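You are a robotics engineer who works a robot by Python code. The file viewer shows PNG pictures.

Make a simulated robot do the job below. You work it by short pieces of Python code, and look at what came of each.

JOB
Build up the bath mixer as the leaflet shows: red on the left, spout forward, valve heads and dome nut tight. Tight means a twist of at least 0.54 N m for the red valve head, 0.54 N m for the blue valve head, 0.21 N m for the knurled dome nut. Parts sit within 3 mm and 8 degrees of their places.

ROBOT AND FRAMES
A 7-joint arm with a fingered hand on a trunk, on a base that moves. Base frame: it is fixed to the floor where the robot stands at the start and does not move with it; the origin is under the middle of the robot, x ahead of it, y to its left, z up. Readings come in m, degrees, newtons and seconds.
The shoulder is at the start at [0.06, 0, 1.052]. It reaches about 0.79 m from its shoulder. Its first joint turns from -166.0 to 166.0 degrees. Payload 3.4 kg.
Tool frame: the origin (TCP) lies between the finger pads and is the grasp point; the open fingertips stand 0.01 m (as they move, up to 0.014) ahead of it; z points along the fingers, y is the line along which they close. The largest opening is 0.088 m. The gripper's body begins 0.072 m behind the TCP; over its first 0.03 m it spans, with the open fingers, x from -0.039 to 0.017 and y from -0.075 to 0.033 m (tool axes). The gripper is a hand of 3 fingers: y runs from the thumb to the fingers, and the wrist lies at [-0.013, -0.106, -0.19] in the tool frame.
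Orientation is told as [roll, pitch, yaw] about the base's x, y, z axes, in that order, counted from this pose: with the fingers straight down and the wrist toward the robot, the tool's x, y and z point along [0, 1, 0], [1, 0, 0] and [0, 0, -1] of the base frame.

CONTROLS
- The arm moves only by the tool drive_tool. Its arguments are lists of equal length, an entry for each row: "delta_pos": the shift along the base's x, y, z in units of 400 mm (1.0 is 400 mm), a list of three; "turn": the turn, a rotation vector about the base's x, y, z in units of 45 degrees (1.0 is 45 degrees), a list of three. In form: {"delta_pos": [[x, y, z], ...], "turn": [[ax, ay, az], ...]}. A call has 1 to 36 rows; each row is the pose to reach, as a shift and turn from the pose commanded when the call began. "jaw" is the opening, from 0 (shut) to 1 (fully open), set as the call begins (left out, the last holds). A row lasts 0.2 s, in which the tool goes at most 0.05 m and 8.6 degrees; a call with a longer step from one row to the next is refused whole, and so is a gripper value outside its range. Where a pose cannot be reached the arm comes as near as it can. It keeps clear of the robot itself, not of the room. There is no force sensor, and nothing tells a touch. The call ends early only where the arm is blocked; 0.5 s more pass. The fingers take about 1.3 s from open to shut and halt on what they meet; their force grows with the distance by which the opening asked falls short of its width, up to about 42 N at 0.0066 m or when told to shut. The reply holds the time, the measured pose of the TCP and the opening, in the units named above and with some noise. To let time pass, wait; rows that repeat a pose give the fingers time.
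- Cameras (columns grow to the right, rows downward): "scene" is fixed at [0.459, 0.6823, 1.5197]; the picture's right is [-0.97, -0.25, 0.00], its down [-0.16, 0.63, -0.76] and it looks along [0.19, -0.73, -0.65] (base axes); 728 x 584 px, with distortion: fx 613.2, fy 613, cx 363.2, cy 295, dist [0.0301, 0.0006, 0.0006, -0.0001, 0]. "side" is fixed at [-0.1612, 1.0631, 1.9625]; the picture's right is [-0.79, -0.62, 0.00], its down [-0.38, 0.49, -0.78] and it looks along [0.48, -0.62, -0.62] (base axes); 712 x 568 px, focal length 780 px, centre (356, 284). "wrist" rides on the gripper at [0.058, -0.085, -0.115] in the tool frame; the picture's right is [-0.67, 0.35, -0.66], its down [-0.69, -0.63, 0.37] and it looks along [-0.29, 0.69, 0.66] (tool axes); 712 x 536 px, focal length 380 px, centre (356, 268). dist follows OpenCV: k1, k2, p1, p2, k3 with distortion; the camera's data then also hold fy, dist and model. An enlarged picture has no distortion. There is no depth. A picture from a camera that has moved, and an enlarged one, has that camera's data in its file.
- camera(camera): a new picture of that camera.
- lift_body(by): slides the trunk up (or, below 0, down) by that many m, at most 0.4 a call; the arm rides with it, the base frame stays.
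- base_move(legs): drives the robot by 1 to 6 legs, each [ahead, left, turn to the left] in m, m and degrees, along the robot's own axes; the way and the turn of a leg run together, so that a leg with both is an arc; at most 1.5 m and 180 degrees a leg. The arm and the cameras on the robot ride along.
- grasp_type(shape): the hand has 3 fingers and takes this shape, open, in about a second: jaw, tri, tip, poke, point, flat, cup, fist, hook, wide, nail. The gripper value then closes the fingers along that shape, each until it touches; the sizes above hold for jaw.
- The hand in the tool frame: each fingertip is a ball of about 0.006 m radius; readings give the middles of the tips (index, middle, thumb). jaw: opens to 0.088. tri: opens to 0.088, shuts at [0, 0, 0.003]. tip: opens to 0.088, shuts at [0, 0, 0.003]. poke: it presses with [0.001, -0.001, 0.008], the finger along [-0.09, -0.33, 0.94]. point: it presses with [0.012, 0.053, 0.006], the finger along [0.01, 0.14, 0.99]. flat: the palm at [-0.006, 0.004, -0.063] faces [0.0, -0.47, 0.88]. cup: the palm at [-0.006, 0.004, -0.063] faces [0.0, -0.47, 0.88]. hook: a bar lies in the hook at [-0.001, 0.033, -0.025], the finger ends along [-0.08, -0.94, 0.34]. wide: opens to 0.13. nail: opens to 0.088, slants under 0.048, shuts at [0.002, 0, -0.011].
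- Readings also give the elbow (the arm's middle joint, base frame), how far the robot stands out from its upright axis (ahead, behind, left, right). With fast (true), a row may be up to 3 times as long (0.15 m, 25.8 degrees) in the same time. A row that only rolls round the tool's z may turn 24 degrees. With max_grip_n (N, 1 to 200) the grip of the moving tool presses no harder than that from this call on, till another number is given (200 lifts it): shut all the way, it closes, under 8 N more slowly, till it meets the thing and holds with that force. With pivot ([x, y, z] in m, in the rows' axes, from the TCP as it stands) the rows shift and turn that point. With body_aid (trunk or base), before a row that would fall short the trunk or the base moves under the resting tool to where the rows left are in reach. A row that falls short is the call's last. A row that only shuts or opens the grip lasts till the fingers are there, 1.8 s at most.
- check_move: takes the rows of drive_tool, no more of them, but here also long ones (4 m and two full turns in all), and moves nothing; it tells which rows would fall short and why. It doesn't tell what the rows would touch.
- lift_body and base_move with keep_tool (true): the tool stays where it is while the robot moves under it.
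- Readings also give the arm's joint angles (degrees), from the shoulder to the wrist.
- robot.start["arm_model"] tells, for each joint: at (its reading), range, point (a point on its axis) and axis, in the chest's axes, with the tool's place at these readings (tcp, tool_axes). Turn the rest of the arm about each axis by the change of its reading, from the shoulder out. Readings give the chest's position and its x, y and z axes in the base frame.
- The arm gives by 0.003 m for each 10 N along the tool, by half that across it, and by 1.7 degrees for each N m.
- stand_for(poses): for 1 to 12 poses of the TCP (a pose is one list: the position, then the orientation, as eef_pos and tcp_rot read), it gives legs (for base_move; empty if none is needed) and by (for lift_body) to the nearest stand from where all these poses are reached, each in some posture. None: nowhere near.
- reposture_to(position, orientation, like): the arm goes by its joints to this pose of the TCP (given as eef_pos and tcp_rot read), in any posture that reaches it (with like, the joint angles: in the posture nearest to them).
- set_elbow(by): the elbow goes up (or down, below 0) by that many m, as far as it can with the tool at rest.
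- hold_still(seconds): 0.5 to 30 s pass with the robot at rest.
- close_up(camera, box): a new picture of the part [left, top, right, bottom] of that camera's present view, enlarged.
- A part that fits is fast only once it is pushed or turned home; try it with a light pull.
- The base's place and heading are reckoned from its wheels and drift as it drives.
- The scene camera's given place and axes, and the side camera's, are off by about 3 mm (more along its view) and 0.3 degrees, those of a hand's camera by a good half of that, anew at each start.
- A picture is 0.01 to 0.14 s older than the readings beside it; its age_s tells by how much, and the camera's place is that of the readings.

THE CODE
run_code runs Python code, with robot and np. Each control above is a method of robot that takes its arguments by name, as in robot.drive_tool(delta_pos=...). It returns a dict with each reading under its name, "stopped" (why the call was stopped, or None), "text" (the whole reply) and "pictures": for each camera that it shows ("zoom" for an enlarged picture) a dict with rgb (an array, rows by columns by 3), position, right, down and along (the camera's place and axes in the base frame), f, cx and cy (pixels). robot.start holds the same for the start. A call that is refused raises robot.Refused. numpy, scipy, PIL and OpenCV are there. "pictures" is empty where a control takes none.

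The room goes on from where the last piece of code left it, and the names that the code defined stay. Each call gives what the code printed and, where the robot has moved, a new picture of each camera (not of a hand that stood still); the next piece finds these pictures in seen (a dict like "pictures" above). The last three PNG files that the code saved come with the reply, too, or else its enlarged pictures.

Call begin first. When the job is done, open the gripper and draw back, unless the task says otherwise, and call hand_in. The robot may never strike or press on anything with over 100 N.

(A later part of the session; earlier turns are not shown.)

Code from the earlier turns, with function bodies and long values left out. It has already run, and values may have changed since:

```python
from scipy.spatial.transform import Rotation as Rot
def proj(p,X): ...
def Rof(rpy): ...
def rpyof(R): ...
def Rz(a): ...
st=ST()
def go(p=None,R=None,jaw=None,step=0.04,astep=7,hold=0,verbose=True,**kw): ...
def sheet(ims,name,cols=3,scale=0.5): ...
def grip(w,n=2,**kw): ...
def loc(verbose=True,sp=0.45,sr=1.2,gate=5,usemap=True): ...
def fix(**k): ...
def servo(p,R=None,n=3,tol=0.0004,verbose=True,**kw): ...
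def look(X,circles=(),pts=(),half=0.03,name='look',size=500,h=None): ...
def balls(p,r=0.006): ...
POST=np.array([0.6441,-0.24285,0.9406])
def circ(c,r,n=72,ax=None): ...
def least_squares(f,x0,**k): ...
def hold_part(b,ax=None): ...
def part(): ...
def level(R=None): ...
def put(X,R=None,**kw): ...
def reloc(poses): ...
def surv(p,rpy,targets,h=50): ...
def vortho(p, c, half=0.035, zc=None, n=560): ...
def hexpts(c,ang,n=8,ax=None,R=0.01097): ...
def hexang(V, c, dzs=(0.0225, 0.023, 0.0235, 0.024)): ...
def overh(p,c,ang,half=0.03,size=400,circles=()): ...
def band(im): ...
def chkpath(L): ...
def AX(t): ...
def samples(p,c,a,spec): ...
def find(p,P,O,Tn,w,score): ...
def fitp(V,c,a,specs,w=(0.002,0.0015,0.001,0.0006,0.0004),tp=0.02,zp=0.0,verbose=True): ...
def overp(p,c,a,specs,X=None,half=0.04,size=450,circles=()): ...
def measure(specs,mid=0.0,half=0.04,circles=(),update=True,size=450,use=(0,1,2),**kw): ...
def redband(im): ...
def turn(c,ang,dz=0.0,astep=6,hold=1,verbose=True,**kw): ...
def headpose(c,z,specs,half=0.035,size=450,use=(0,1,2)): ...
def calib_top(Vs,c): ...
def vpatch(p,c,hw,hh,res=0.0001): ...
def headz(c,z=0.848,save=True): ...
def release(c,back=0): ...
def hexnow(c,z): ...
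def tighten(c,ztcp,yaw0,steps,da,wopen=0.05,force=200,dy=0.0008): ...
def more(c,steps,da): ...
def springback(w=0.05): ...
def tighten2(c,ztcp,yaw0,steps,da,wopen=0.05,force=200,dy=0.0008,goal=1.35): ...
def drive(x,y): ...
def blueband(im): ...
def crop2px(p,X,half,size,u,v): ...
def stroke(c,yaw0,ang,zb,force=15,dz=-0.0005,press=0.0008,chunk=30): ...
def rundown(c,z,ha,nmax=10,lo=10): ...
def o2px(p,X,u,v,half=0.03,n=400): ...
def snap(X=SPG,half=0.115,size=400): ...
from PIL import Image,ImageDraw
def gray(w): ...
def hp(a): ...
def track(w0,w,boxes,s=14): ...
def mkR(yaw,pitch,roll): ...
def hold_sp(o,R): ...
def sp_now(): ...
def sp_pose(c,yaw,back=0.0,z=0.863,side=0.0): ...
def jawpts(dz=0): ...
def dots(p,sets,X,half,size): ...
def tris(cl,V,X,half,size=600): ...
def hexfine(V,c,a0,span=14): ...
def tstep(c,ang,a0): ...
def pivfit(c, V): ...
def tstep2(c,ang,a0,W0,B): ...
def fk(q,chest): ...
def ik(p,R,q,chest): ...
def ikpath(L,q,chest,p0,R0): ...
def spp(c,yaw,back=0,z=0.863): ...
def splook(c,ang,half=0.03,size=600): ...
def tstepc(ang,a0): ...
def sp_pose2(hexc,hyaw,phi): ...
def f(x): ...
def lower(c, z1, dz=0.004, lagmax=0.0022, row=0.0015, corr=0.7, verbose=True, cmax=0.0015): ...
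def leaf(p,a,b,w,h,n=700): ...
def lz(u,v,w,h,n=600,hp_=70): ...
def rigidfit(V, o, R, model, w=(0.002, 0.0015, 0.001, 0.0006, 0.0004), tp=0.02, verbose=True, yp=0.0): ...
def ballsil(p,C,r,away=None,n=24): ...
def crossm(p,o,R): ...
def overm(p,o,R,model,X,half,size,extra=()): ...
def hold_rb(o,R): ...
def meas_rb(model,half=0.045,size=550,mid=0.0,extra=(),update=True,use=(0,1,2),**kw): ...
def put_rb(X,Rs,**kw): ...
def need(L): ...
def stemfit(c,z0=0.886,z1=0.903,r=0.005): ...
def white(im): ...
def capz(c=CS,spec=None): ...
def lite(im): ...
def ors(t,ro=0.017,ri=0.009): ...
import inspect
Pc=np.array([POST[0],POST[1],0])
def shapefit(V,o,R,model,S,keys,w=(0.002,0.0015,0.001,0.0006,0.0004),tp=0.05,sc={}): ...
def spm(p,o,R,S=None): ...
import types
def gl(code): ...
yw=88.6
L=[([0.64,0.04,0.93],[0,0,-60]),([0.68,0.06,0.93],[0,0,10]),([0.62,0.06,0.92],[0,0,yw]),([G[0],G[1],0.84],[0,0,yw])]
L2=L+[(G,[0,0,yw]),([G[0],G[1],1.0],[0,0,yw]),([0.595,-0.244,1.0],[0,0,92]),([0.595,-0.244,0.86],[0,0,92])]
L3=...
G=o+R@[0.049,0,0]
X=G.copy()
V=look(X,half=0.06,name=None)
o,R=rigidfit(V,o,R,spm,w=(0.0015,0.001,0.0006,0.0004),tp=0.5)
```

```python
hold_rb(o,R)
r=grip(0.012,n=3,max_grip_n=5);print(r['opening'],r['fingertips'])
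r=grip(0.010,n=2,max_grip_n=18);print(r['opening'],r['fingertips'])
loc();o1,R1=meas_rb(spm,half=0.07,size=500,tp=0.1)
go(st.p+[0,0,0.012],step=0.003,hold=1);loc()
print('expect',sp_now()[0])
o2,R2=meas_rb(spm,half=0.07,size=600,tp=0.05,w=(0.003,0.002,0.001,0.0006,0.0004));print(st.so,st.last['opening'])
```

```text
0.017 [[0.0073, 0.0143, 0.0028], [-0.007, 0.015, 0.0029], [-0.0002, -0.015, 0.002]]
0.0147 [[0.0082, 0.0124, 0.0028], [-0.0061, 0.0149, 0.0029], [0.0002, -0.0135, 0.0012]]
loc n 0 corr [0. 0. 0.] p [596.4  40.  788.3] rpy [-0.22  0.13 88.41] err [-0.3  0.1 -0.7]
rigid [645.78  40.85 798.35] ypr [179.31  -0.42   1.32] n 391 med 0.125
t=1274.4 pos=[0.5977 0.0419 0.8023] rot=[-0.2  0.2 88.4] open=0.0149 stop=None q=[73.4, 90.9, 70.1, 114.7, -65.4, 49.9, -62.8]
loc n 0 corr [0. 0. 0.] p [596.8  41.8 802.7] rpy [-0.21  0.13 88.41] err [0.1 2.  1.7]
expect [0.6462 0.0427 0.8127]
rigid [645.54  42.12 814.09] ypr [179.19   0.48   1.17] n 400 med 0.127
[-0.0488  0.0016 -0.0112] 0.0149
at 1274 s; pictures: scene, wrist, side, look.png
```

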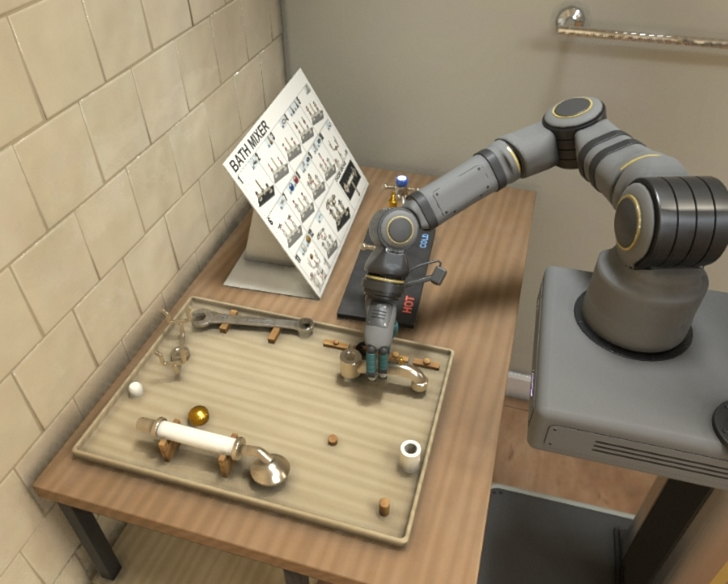

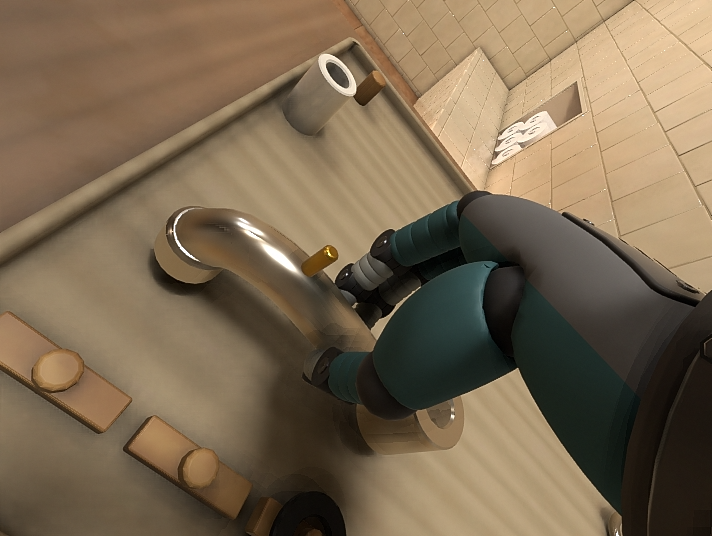

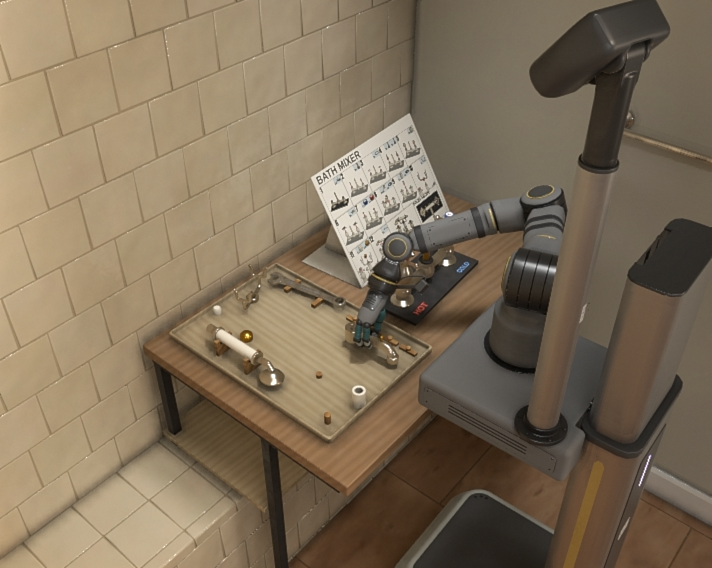

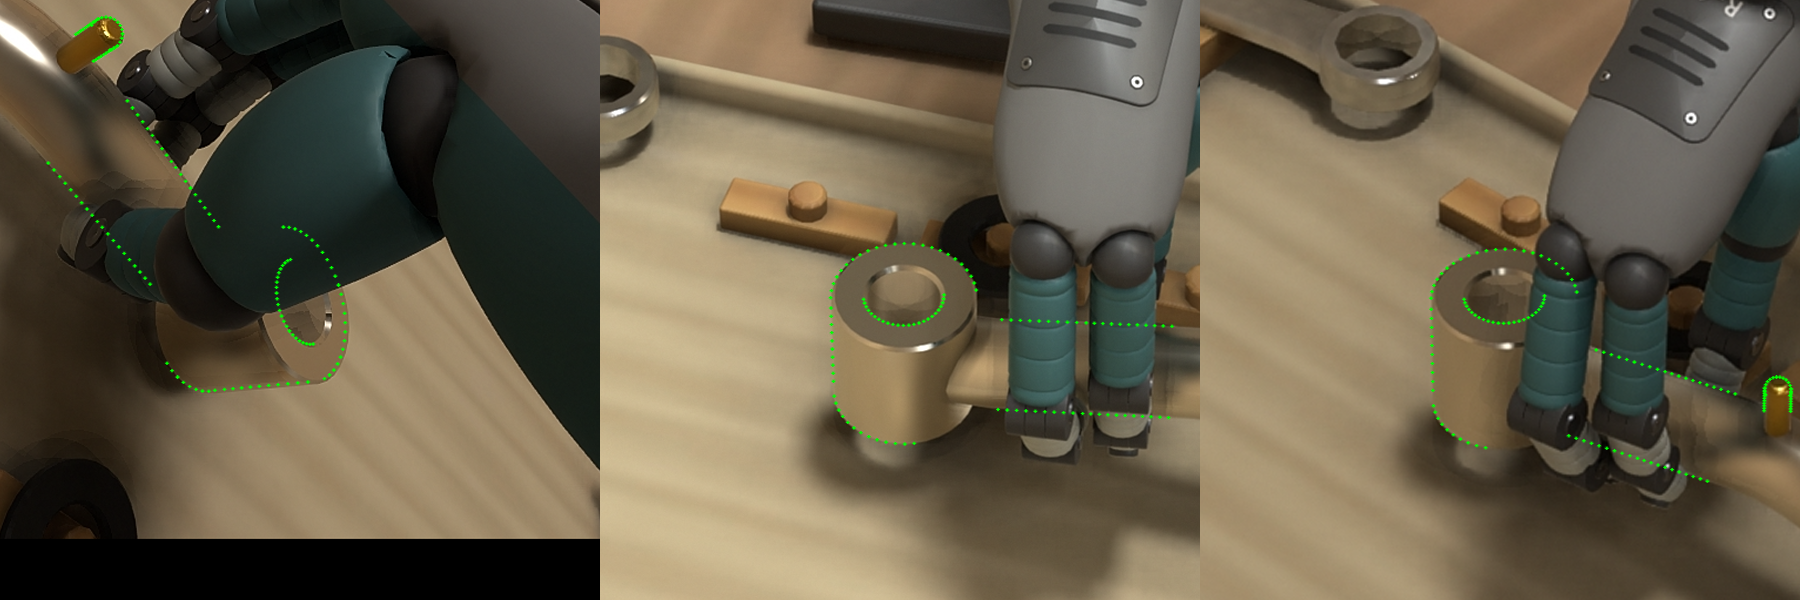

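```python
L=[([st.p[0],st.p[1],0.90],[0,0,88.4]),([0.597,0.0,0.995],[0,0,89]),([0.595,-0.2445,0.995],[0,0,91.3])]
need(L)
go(*L[0],step=0.012);go(*L[1],step=0.015);go(*L[2],step=0.02,hold=1);fix()
print('expect',sp_now()[0])
so0=st.so.copy()
o2,R2=meas_rb(spm,half=0.07,size=600,tp=0.05,w=(0.003,0.002,0.001,0.0006,0.0004),mid=-0.02,extra=[circ(POST,0.004,20,np.array([0,0,1.]))]);print(st.so,so0,st.last['opening'],st.last['fingertips'])
```

```text
t=1277.2 pos=[0.5973 0.0426 0.8991] rot=[-0.2 -0.4 88.4] open=0.0149 stop=None q=[76.9, 82.6, 84.4, 119.4, -54.9, 58.0, -58.2]
t=1279.0 pos=[0.5989 0.0019 0.9954] rot=[ 0.1 -0.2 88.9] open=0.0149 stop=None q=[82.1, 78.2, 98.7, 113.8, -43.9, 72.9, -60.1]
t=1282.2 pos=[ 0.5972 -0.2429  0.995 ] rot=[ 0.1 -0.5 91.5] open=0.014 stop=None q=[85.0, 81.8, 94.7, 72.5, -46.0, 103.8, -96.5]
loc n 52 corr [-0.8 -0.2 -0.4] p [ 595.4 -243.   994.9] rpy [ 0.18 -0.4  91.54] err [ 0.4  1.5 -0.1]
expect [ 0.6441 -0.2402  1.006 ]
rigid [ 644.7  -240.86 1009.34] ypr [-177.95    1.49    0.67] n 423 med 0.125
[-0.0493  0.001  -0.0146] [-0.0488  0.0016 -0.0112] 0.014 [[0.008, 0.0109, 0.0027], [-0.0071, 0.013, 0.0021], [0.0001, -0.0131, 0.0018]]
at 1282 s; pictures: scene, wrist, side, look.png
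```

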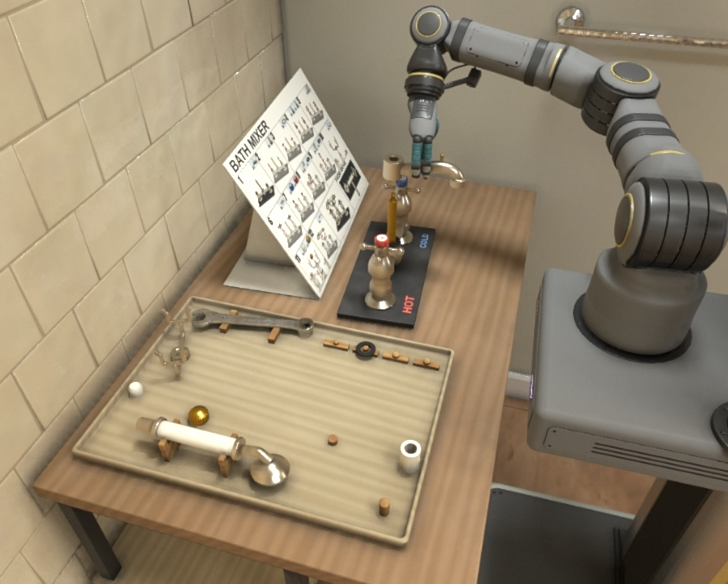

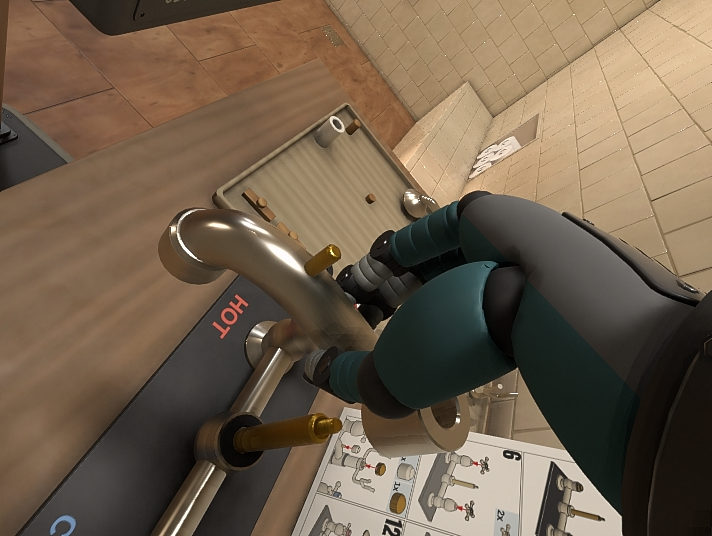

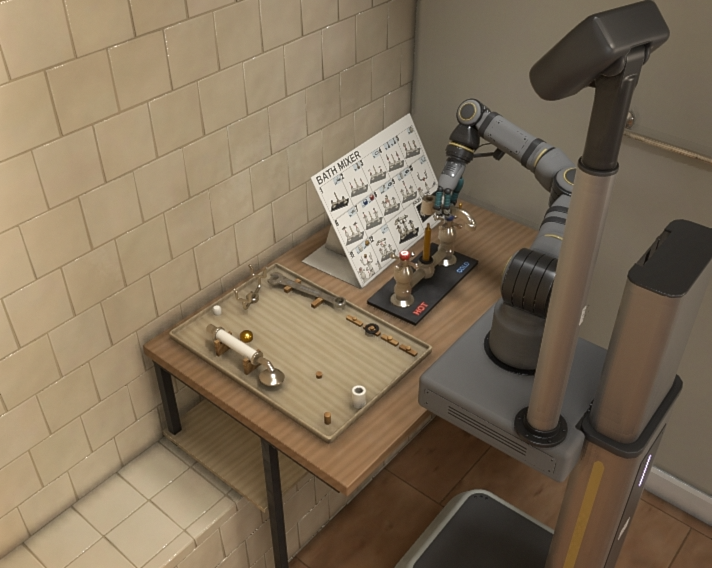

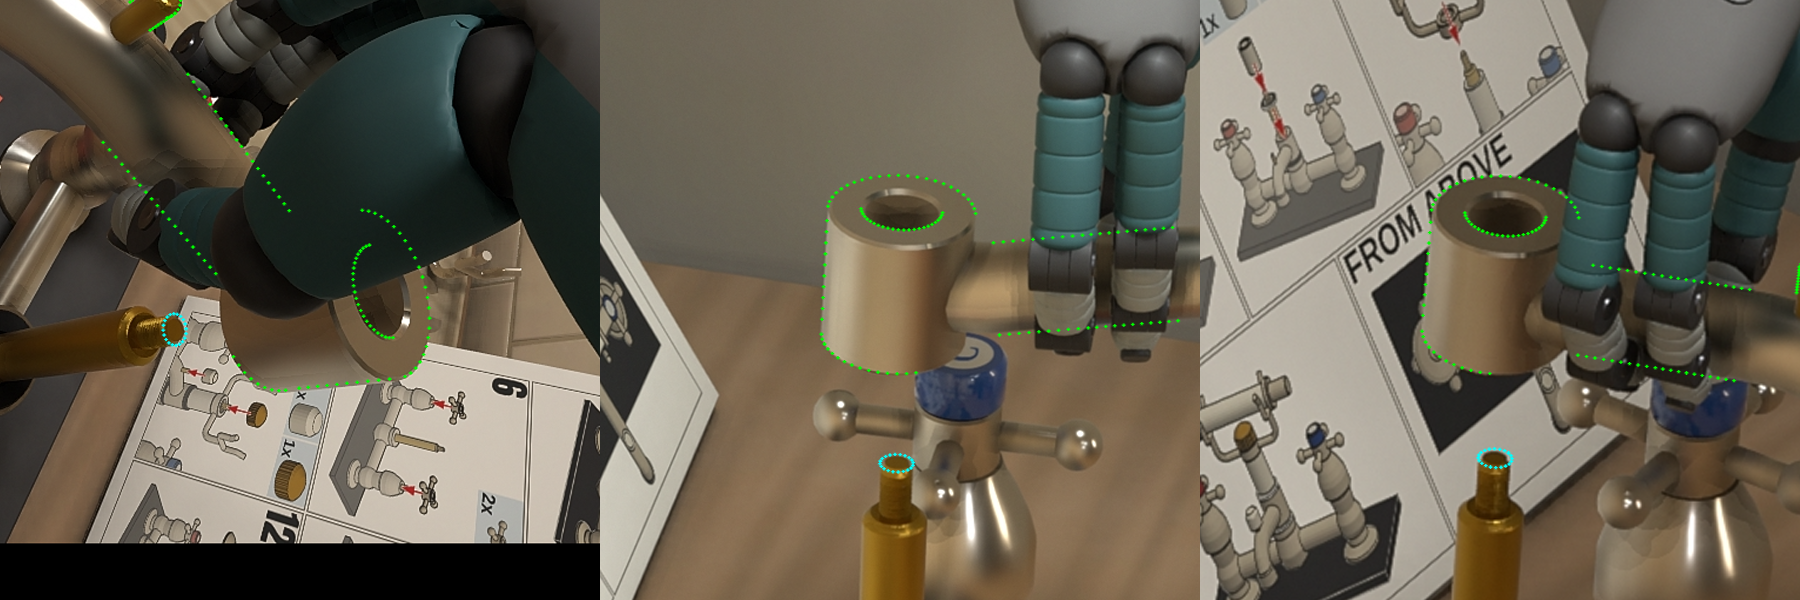

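```python
r=grip(0.010,n=1,max_grip_n=11)
RS=Rz(182.1)
EX=[circ(POST,0.004,20,np.array([0,0,1.])),circ(Pc+[0,0,0.924],0.008,30,np.array([0,0,1.]))]
put_rb(Pc+[0,0,0.984],RS,step=0.012,n=2)
o2,R2=meas_rb(spm,half=0.06,size=600,tp=0.05,mid=-0.02,extra=EX);print(st.so,st.last['opening'])
put_rb(Pc+[0,0,0.979],RS,step=0.012,n=2)
o2,R2=meas_rb(spm,half=0.05,size=600,tp=0.05,mid=-0.025,extra=EX);print(st.so,st.last['opening'],o2-R2[:,2]*0.034-Pc)
```

```text
servo 1 [ 594.5 -244.3  971.3] [ 2.01 -1.17 91.59] open 0.0157 q [84.1, 83.5, 91.9, 71.4, -46.9, 103.3, -97.6]
rigid [ 644.61 -241.08  986.87] ypr [-177.5     2.71    6.  ] n 329 med 0.158
[-0.0496  0.0021 -0.0173] 0.0157
servo 1 [ 593.6 -244.3  965.8] [ 4.83 -7.16 90.78] open 0.0152 q [80.7, 83.8, 88.6, 64.0, -41.5, 107.0, -99.2]
rigid [ 642.67 -246.24  980.87] ypr [179.96   2.34  -8.62] n 393 med 0.102
[-0.0476 -0.0007 -0.0193] 0.0152 [-0.0001  0.0017  0.9473]
at 1286 s; pictures: scene, wrist, side, look.png
```

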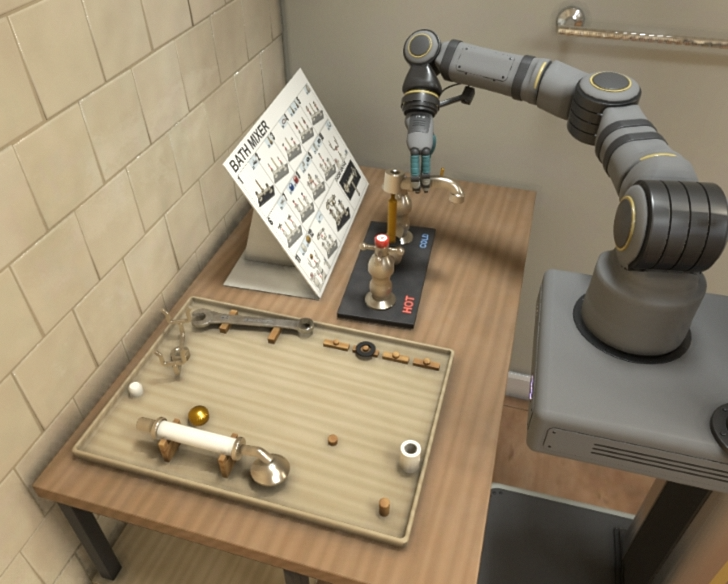

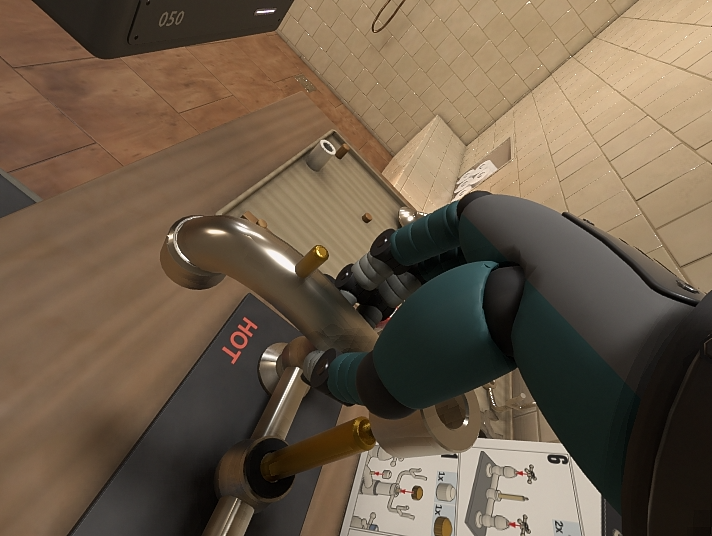

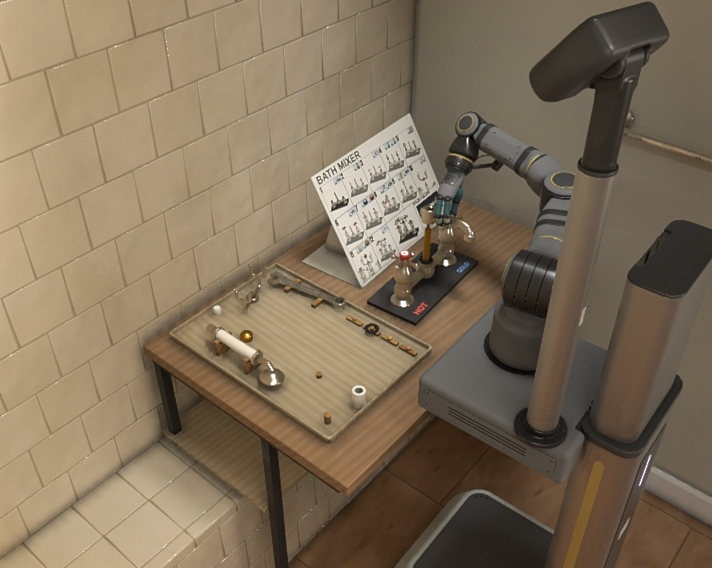

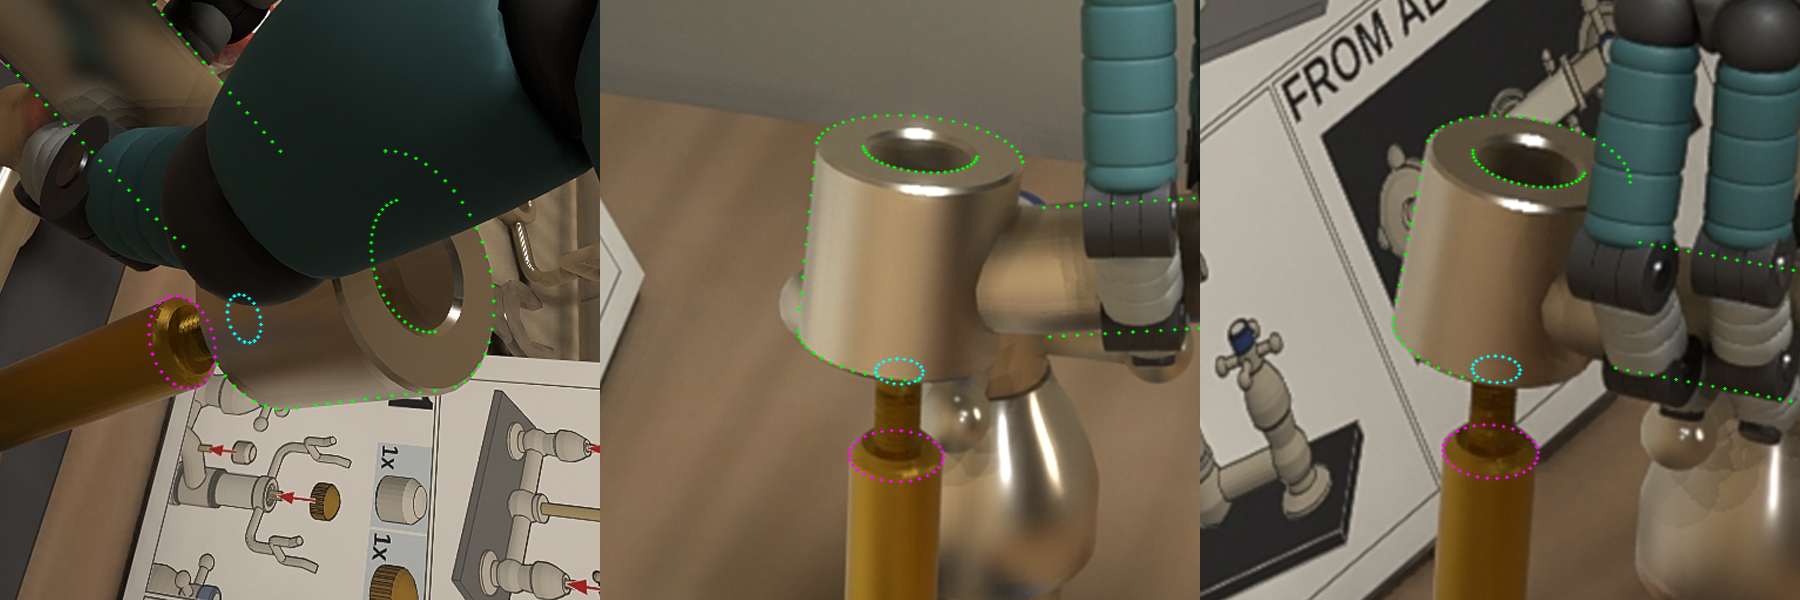

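```python
r=grip(0.008,n=1,max_grip_n=19)
def ms(half=0.05,**k):
    o2,R2=meas_rb(spm,half=half,size=600,tp=0.05,mid=-0.025,extra=EX,**k);bt=o2-R2[:,2]*0.034-Pc
    print(' so',np.round(st.so*1e3,1),'open',st.last['opening'],'bottom',np.round(bt*1e3,1),'t',st.last['time_s']);return o2,R2
put_rb(Pc+[0,0,0.980],RS,step=0.012,n=1)
o2,R2=ms(w=(0.002,0.002,0.0015,0.001,0.0006,0.0004))
```

```text
servo 0 [ 594.1 -243.1  966.7] [ 7.31  1.58 92.62] open 0.0081 q [80.2, 79.7, 86.8, 68.8, -45.5, 104.7, -97.1]
rigid [ 643.17 -241.68  978.12] ypr [-180.     -1.75   -2.33] n 251 med 0.155
 so [-47.3  -1.1 -17.6] open 0.0081 bottom [ -2.    2.6 944.2] t 1288.0
at 1288 s; pictures: scene, wrist, side, look.png
```

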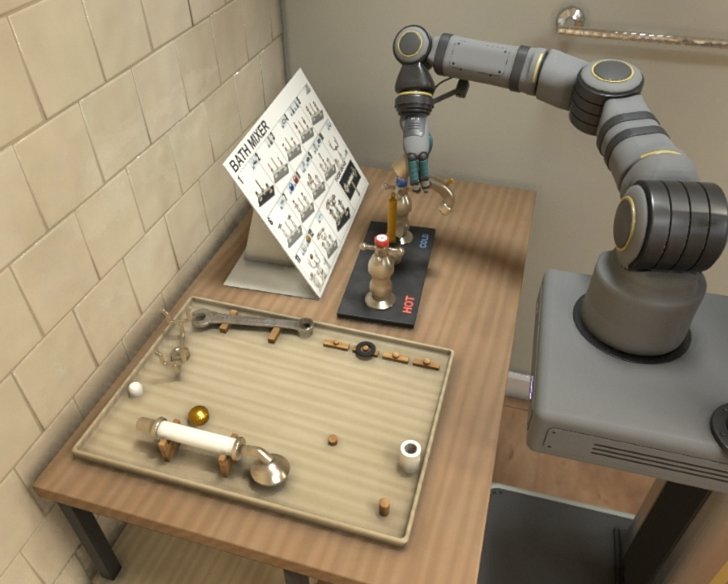

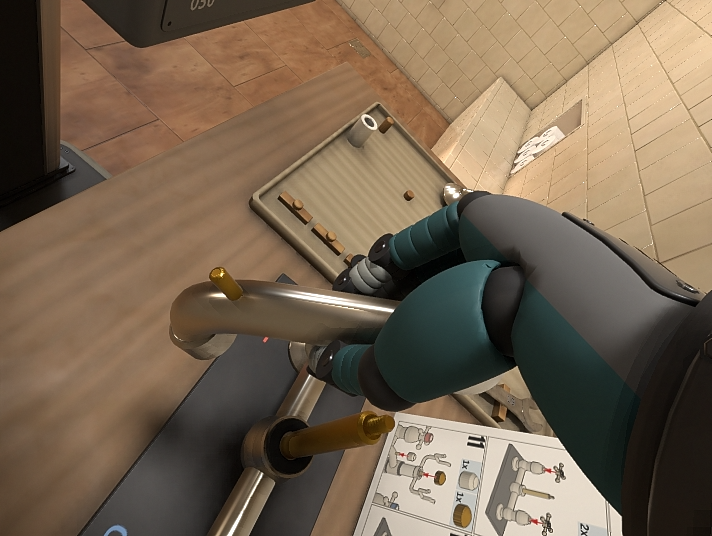

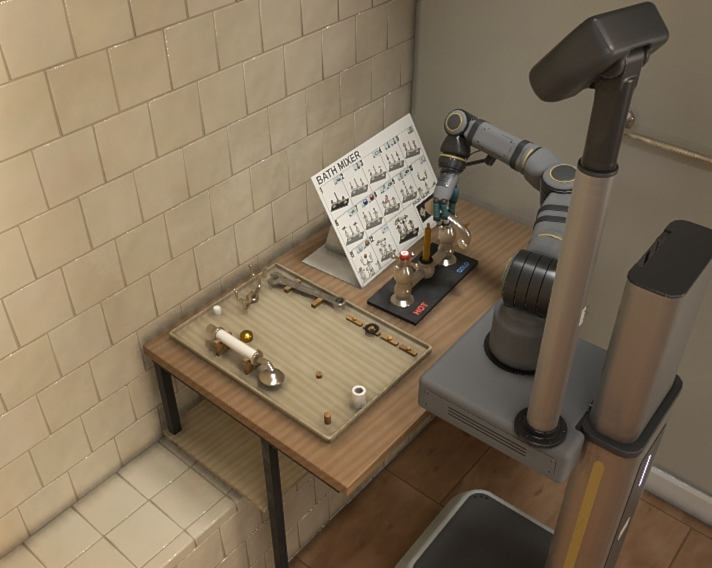

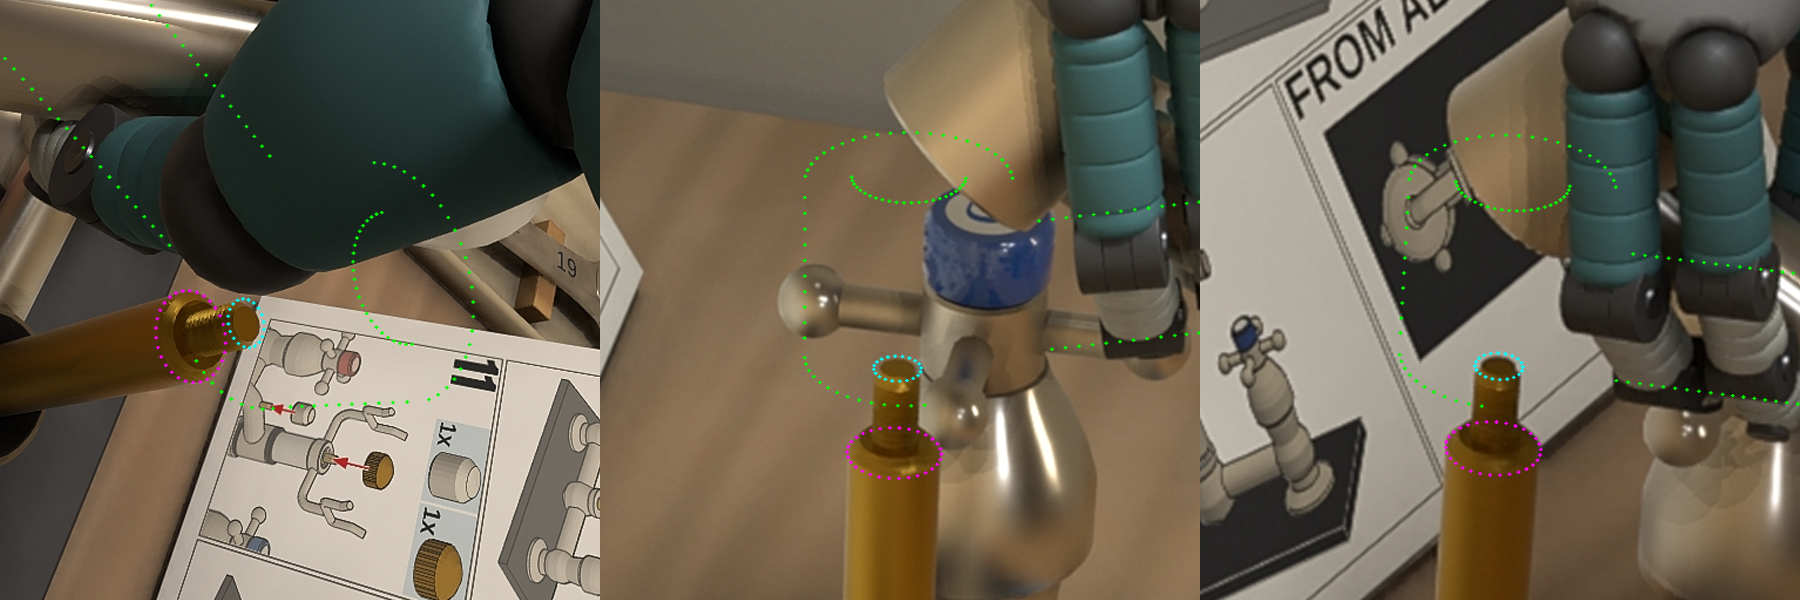

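```python
X=st.mp+[-0.005,0,0.005]
V=look(X,half=0.08,size=600,name='sp')
print(st.last['fingertips'],st.last['time_s'],st.mp)
```

```text
[[0.0081, 0.011, 0.0029], [-0.0069, 0.0077, 0.0021], [0.0, -0.0103, 0.0018]] 1288.0 [ 0.5941 -0.2431  0.9667]
at 1288 s; pictures: sp.png
```

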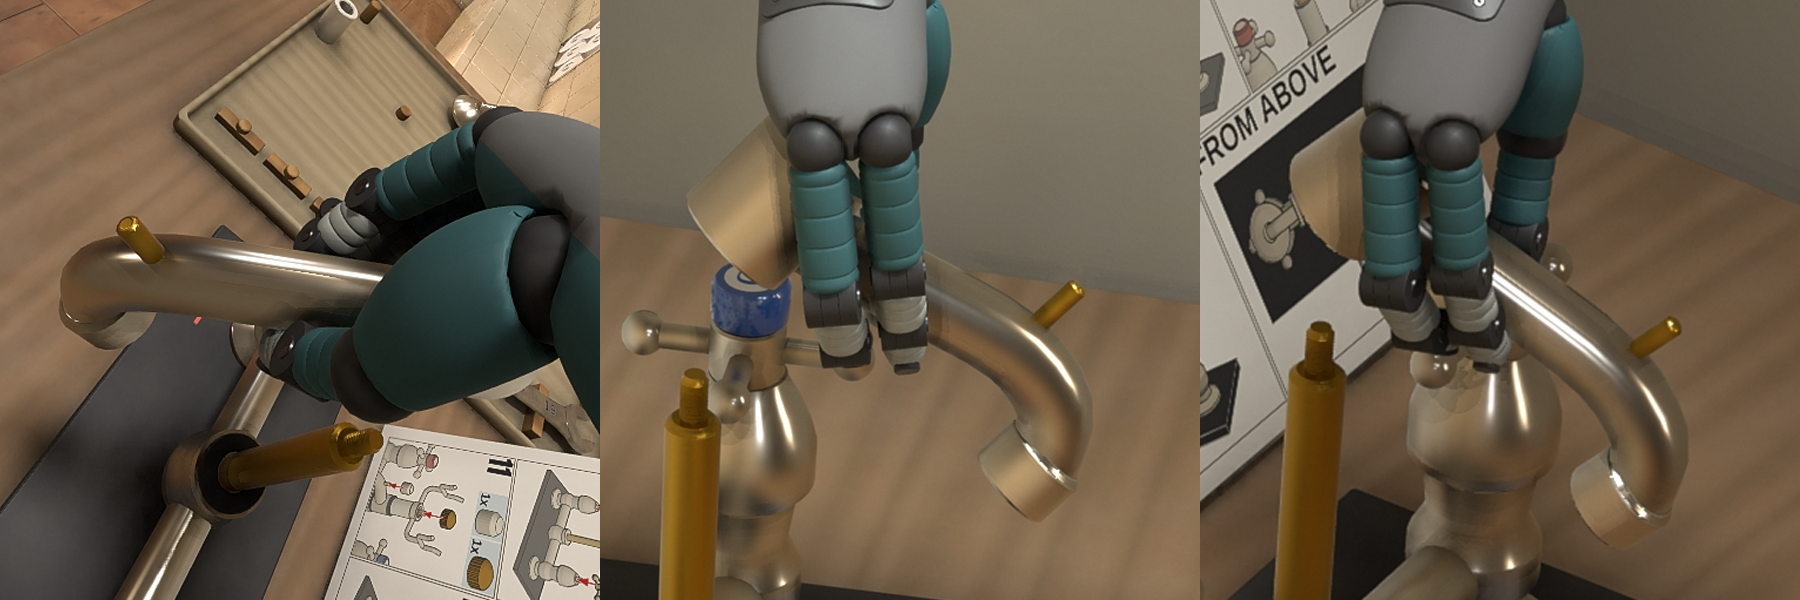

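```python
TT=tris({'pintop':[(128,226),(476,290),(473,324)],'pinbase':[(155,255),(437,323),(432,352)]},V,X,0.08,600)
ax=TT['pintop']-TT['pinbase'];ax/=np.linalg.norm(ax);print(ax)
Rg=Rz(182)@Rot.from_euler('y',43,degrees=True).as_matrix()
og=TT['pintop']-Rg@[0.08,0,0.0193]
o2,R2=rigidfit(V,og,Rg,spm,w=(0.004,0.003,0.002,0.0015,0.001,0.0006,0.0004))
hold_rb(o2,R2)
sheet([overm(p,o2,R2,spm,X,0.08,600) for p in V],'sp',3,1)
for t in st.last['fingertips']: print(np.round(R2.T@(st.mp+st.mR@t-o2)*1e3,1))
print(st.so, rpyof(Rz(180)@st.sR.T))
```

```text
pintop [ 544.6 -259.4  972.8] [0.0005, 0.0007, 0.001] [ 544.4 -257.6  973.9]
pinbase [ 553.5 -255.2  963.1] [0.0006, 0.0002, 0.0008] [ 553.2 -253.   964.5]
[-0.6434 -0.3057  0.7018]
rigid [ 616.48 -261.97 1013.01] ypr [171.06  42.3  -26.98] n 372 med 0.13
[ 58.9 -16.1 -21.6]
[ 48.2 -10.9 -31.4]
[ 49.4   4.5 -19.9]
[-0.0155 -0.0212 -0.0481] [ 53.5423  20.0212 100.2226]
at 1288 s; pictures: sp.png
```

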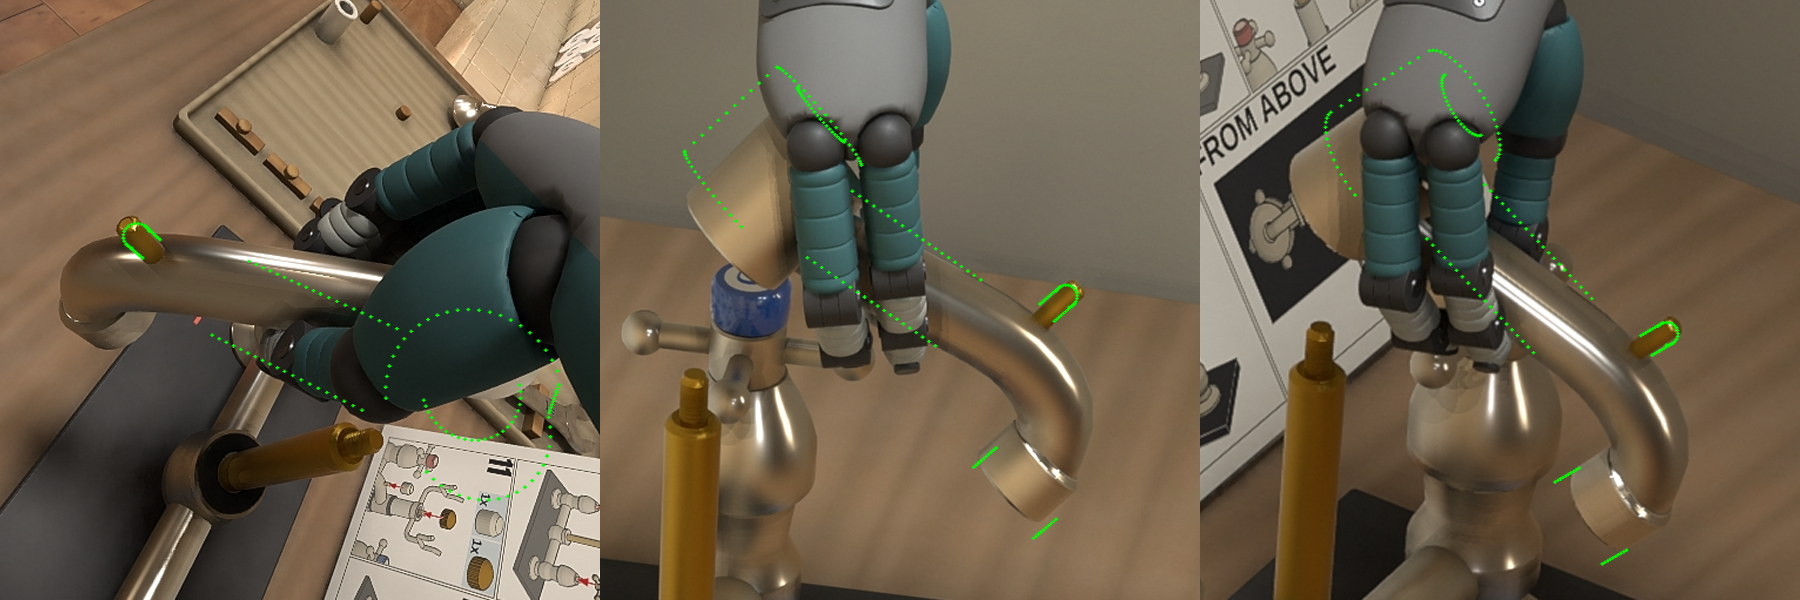

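```python
def posefrom(cl,V,X,half,size,o,R):
    obs=[(np.array(m)*1e-3,)+tuple(crop2px(V[i],X,half,size,*uv)) for m,vs in cl for i,uv in enumerate(vs) if uv is not None]
    def ff(x):
        oo=o+x[:3]*1e-3;RR=Rot.from_rotvec(np.radians(x[3:])).as_matrix()@R
        return np.concatenate([(proj(ob[1],oo+RR@ob[0])-np.array(ob[2:]).ravel())/ob[1]['f']*((oo-ob[1]['position'])@ob[1]['along'])*1e3 for ob in obs])
    s=least_squares(ff,np.zeros(6));x=s.x;print(np.round(s.fun,1))
    return o+x[:3]*1e-3,Rot.from_rotvec(np.radians(x[3:])).as_matrix()@R
cl=[((80,0,19.3),[(128,226),(476,290),(473,324)]),((80,0,5),[(155,255),(437,323),(432,352)]),((112,0,-34),[None,(408,492),(402,510)]),((0,0,-34),[None,(134,246),None])]
og,Rg=posefrom(cl,V,X,0.08,600,og,Rg)
print(og,Rot.from_matrix(Rg).as_euler('ZYX',degrees=True))
o2,R2=rigidfit(V,og,Rg,spm,w=(0.0015,0.001,0.0006,0.0004))
hold_rb(o2,R2)
sheet([overm(p,o2,R2,spm,X,0.08,600) for p in V],'sp',3,1)
for t in st.last['fingertips']: print(np.round(R2.T@(st.mp+st.mR@t-o2)*1e3,1))
print(st.so, rpyof(Rz(180)@st.sR.T))
```

```text
[ 0.2 -0.1  0.1 -1.   1.   0.6  0.4  0.  -0.   0.1  0.9  0.5 -0.3 -0.7 -0.7  0.5 -0.8  0.3]
[ 0.6105 -0.2354  1.0157] [-161.4689   44.7012   -5.5952]
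rigid [ 610.66 -235.71 1015.81] ypr [-161.34   43.93   -1.35] n 438 med 0.136
[ 52.3 -10.7 -21.1]
[ 43.3  -3.1 -31. ]
[ 50.4  12.1 -21.5]
[-0.0105  0.0053 -0.0511] [50.064  13.5372 79.3437]
at 1288 s; pictures: sp.png
```

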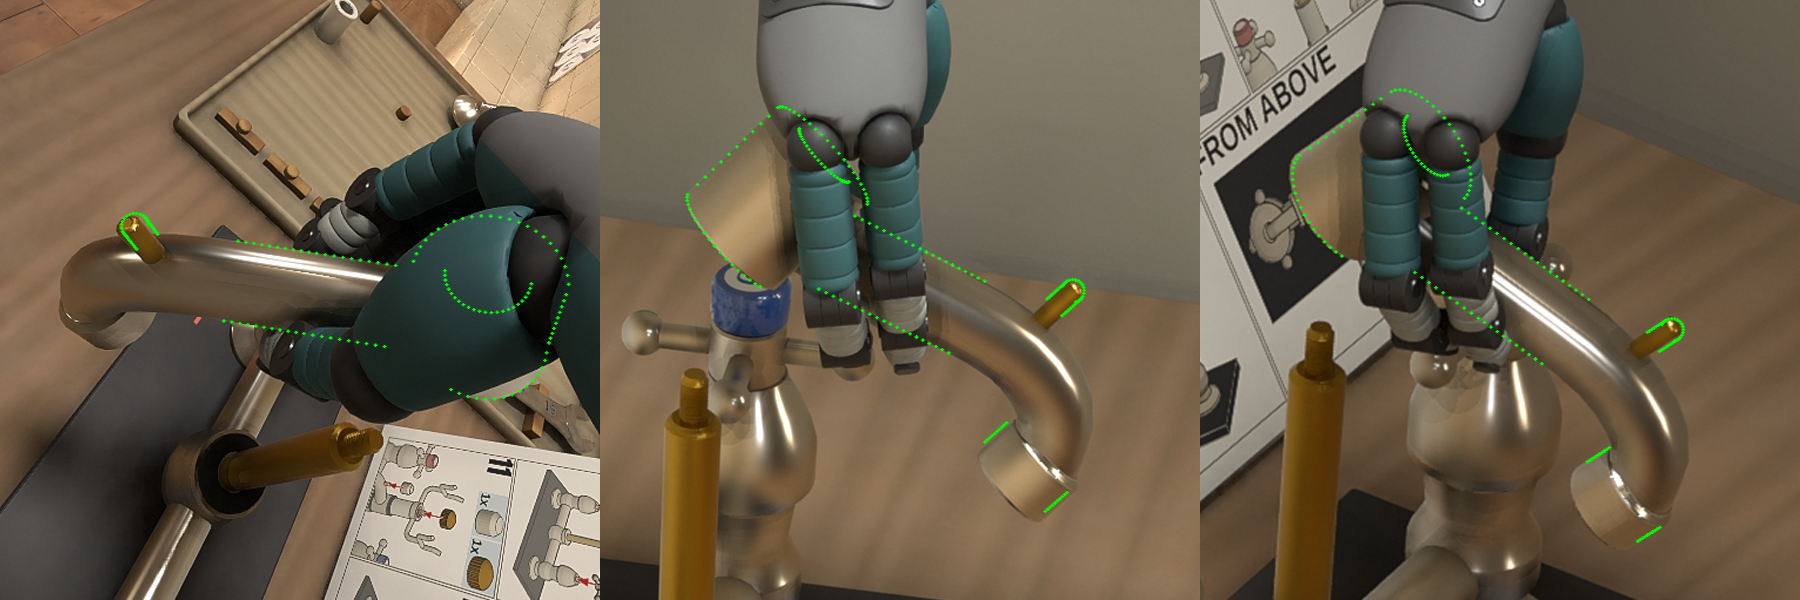

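```python
Ry=lambda a:Rot.from_euler('y',a,degrees=True).as_matrix()
q0_=np.array(st.last['joint angles']);ch=np.array(st.last['chest position'])
def tool_for(oo,RR):
    Rt=RR@st.sR.T;return np.array(oo)-Rt@st.so,Rt
for hd,oo in [(180,[0.655,0.10,0.805]),(195,[0.66,0.11,0.805]),(165,[0.66,0.085,0.805])]:
    pt,Rt=tool_for(oo,Rz(hd)@Ry(3.5))
    P1=([0.585,-0.243,1.02],st.R);P2=([0.585,0.09,1.0],st.R);P3=(pt+[0,0,0.12],Rt);P4=(pt,Rt)
    print(hd,np.round(pt,3),np.round(rpyof(Rt),1),'wrist',np.round(pt+Rt@[-0.013,-0.106,-0.19],3),'cam',np.round(pt+Rt@[0.058,-0.085,-0.115],3),chkpath([P1,P2,P3,P4]))
    ikpath([(np.array(p),r) for p,r in [P2,P3,P4]],q0_,ch,st.p,st.R)
Image.fromarray(np.zeros((8,8,3),np.uint8)).save('x.png')
```

```text
180 [0.609 0.098 0.779] [46.5 12.9 78.5] wrist [ 0.738 -0.006  0.921] cam [0.641 0.034 0.916] (10, 'every row is in reach')
[0.585 0.09  1.   ] [ 68.  69.  95. 114. -37.  68. -51.] e 0.0000 elbow [ 0.39 -0.21  1.2 ]
[0.609 0.098 0.899] [ 43.  80.  69.  82. -28.  81. -34.] e 0.0000 elbow [ 0.48 -0.15  1.13]
[0.609 0.098 0.779] [ 37.  94.  61.  71. -34.  76. -43.] e 0.0000 elbow [ 0.49 -0.13  1.07]
195 [0.616 0.096 0.779] [46.5 12.9 93.5] wrist [0.768 0.029 0.921] cam [0.663 0.043 0.916] (10, 'every row is in reach')
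[0.585 0.09  1.   ] [ 68.  69.  95. 114. -37.  68. -51.] e 0.0000 elbow [ 0.39 -0.21  1.2 ]
[0.616 0.096 0.899] [ 32.  82.  69.  70. -31.  93. -44.] e 0.0000 elbow [ 0.5  -0.11  1.12]
[0.616 0.096 0.779] [ 26.  96.  62.  57. -37.  88. -53.] e 0.0000 elbow [ 0.51 -0.08  1.06]
165 [0.615 0.095 0.779] [46.5 12.9 63.5] wrist [ 0.713 -0.039  0.921] cam [0.629 0.025 0.916] (11, 'every row is in reach')
[0.585 0.09  1.   ] [ 68.  69.  95. 114. -37.  68. -51.] e 0.0000 elbow [ 0.39 -0.21  1.2 ]
[0.615 0.095 0.899] [ 51.  79.  70.  90. -27.  70. -26.] e 0.0000 elbow [ 0.45 -0.18  1.14]
[0.615 0.095 0.779] [ 45.  93.  61.  79. -33.  64. -35.] e 0.0000 elbow [ 0.47 -0.16  1.07]
at 1288 s; pictures: scene, wrist, side, x.png
```

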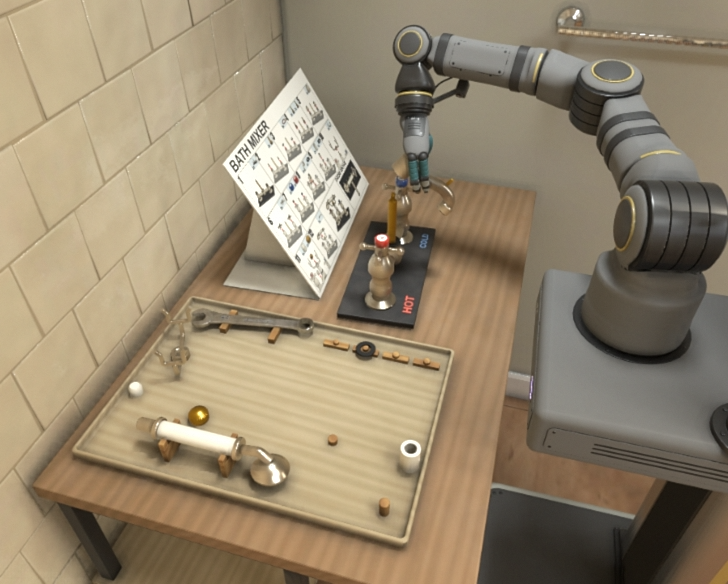

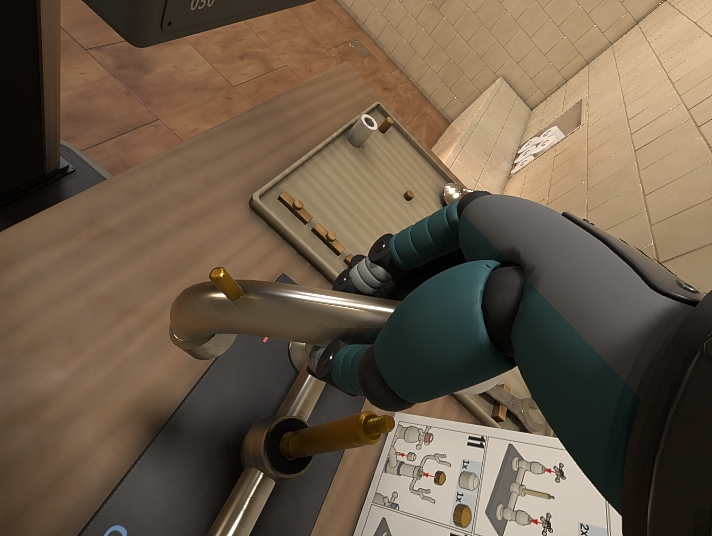

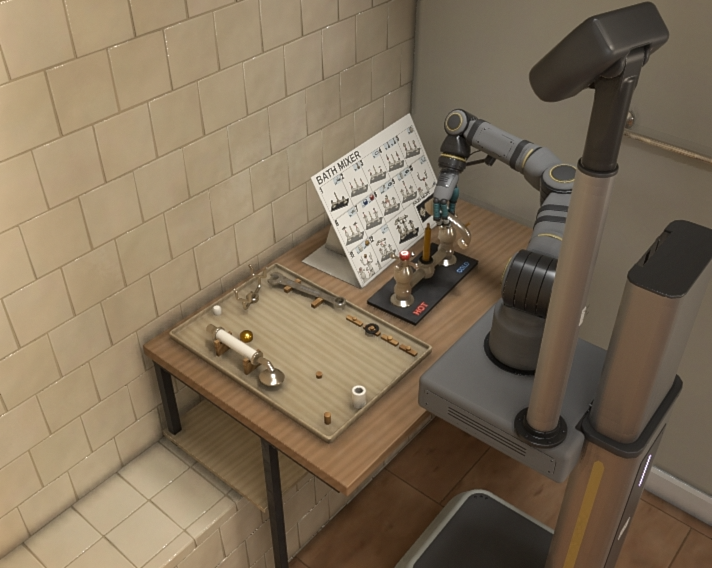

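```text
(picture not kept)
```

```python
go([0.585,-0.243,1.0],step=0.012)
go([0.59,0.0,0.99],step=0.022)
go([0.61,0.095,0.87],step=0.018)
oo=np.array([0.66,0.11,0.835]);pt,Rt=tool_for(oo,Rz(195)@Ry(4))
go(pt+[0,0,0.01],Rt,step=0.01,astep=4);go(pt,Rt,hold=1);fix()
print(sp_now())
o2,R2=meas_rb(spm,half=0.09,size=600,mid=-0.01,w=(0.003,0.002,0.0015,0.001,0.0006,0.0004),update=False)
```

```text
t=1289.1 pos=[ 0.5869 -0.2439  1.0001] rot=[ 7.3  1.5 92.6] open=0.0072 stop=None q=[81.9, 75.4, 87.2, 69.9, -41.4, 106.3, -96.7]
t=1292.0 pos=[0.5905 0.0009 0.9904] rot=[ 7.3  1.6 92.6] open=0.0072 stop=None q=[77.4, 68.4, 91.2, 108.7, -33.6, 75.0, -66.4]
t=1294.3 pos=[0.6117 0.0963 0.87  ] rot=[ 7.3  1.6 92.6] open=0.0072 stop=None q=[58.0, 76.4, 74.9, 108.6, -45.1, 55.1, -59.7]
t=1297.0 pos=[0.6189 0.0947 0.8192] rot=[45.8 12.7 93.2] open=0.008 stop=None q=[27.7, 89.4, 61.4, 63.1, -32.6, 88.2, -51.4]
t=1297.8 pos=[0.6185 0.095  0.809 ] rot=[45.8 12.7 93.2] open=0.008 stop=None q=[27.0, 90.6, 60.7, 61.7, -32.9, 87.8, -52.3]
loc n 0 corr [0. 0. 0.] p [617.7  95.2 808.9] rpy [45.79 12.8  93.23] err [ 0.9 -0.9 -0.1]
(array([0.6609, 0.109 , 0.8351]), array([[-0.9639,  0.2564, -0.0716],
       [-0.2558, -0.9666, -0.0176],
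       [-0.0738,  0.0014,  0.9973]]))
Traceback (most recent call last):
  File "code155", line 14, in meas_rb
    o,R=sp_now();X=o+mid*R[:,2];V=look(X,name=None,half=half);o,R=rigidfit([V[i] for i in use],o,R,model,**kw)
                                  ~~~~^^^^^^^^^^^^^^^^^^^^^^^
  File "code24", line 52, in look
    st.V=[wz(X,h),fz('scene',X,max(48,half*620)),fz('side',X,48)]
          ~~^^^^^
  File "code24", line 48, in wz
    u,v=proj(st.W,X);return setpose(zr('wrist',u,v,h,None),st.W['position'],camR(st.W))
                                    ~~^^^^^^^^^^^^^^^^^^^^
  File "code6", line 8, in zr
    p=robot.close_up(camera=cam,box=b)['pictures']['zoom']
      ~~~~~~~~~~~~~~^^^^^^^^^^^^^^^^^^
Refused: -17 is not a number from 0 to 712
at 1298 s; pictures: scene, wrist, side
```

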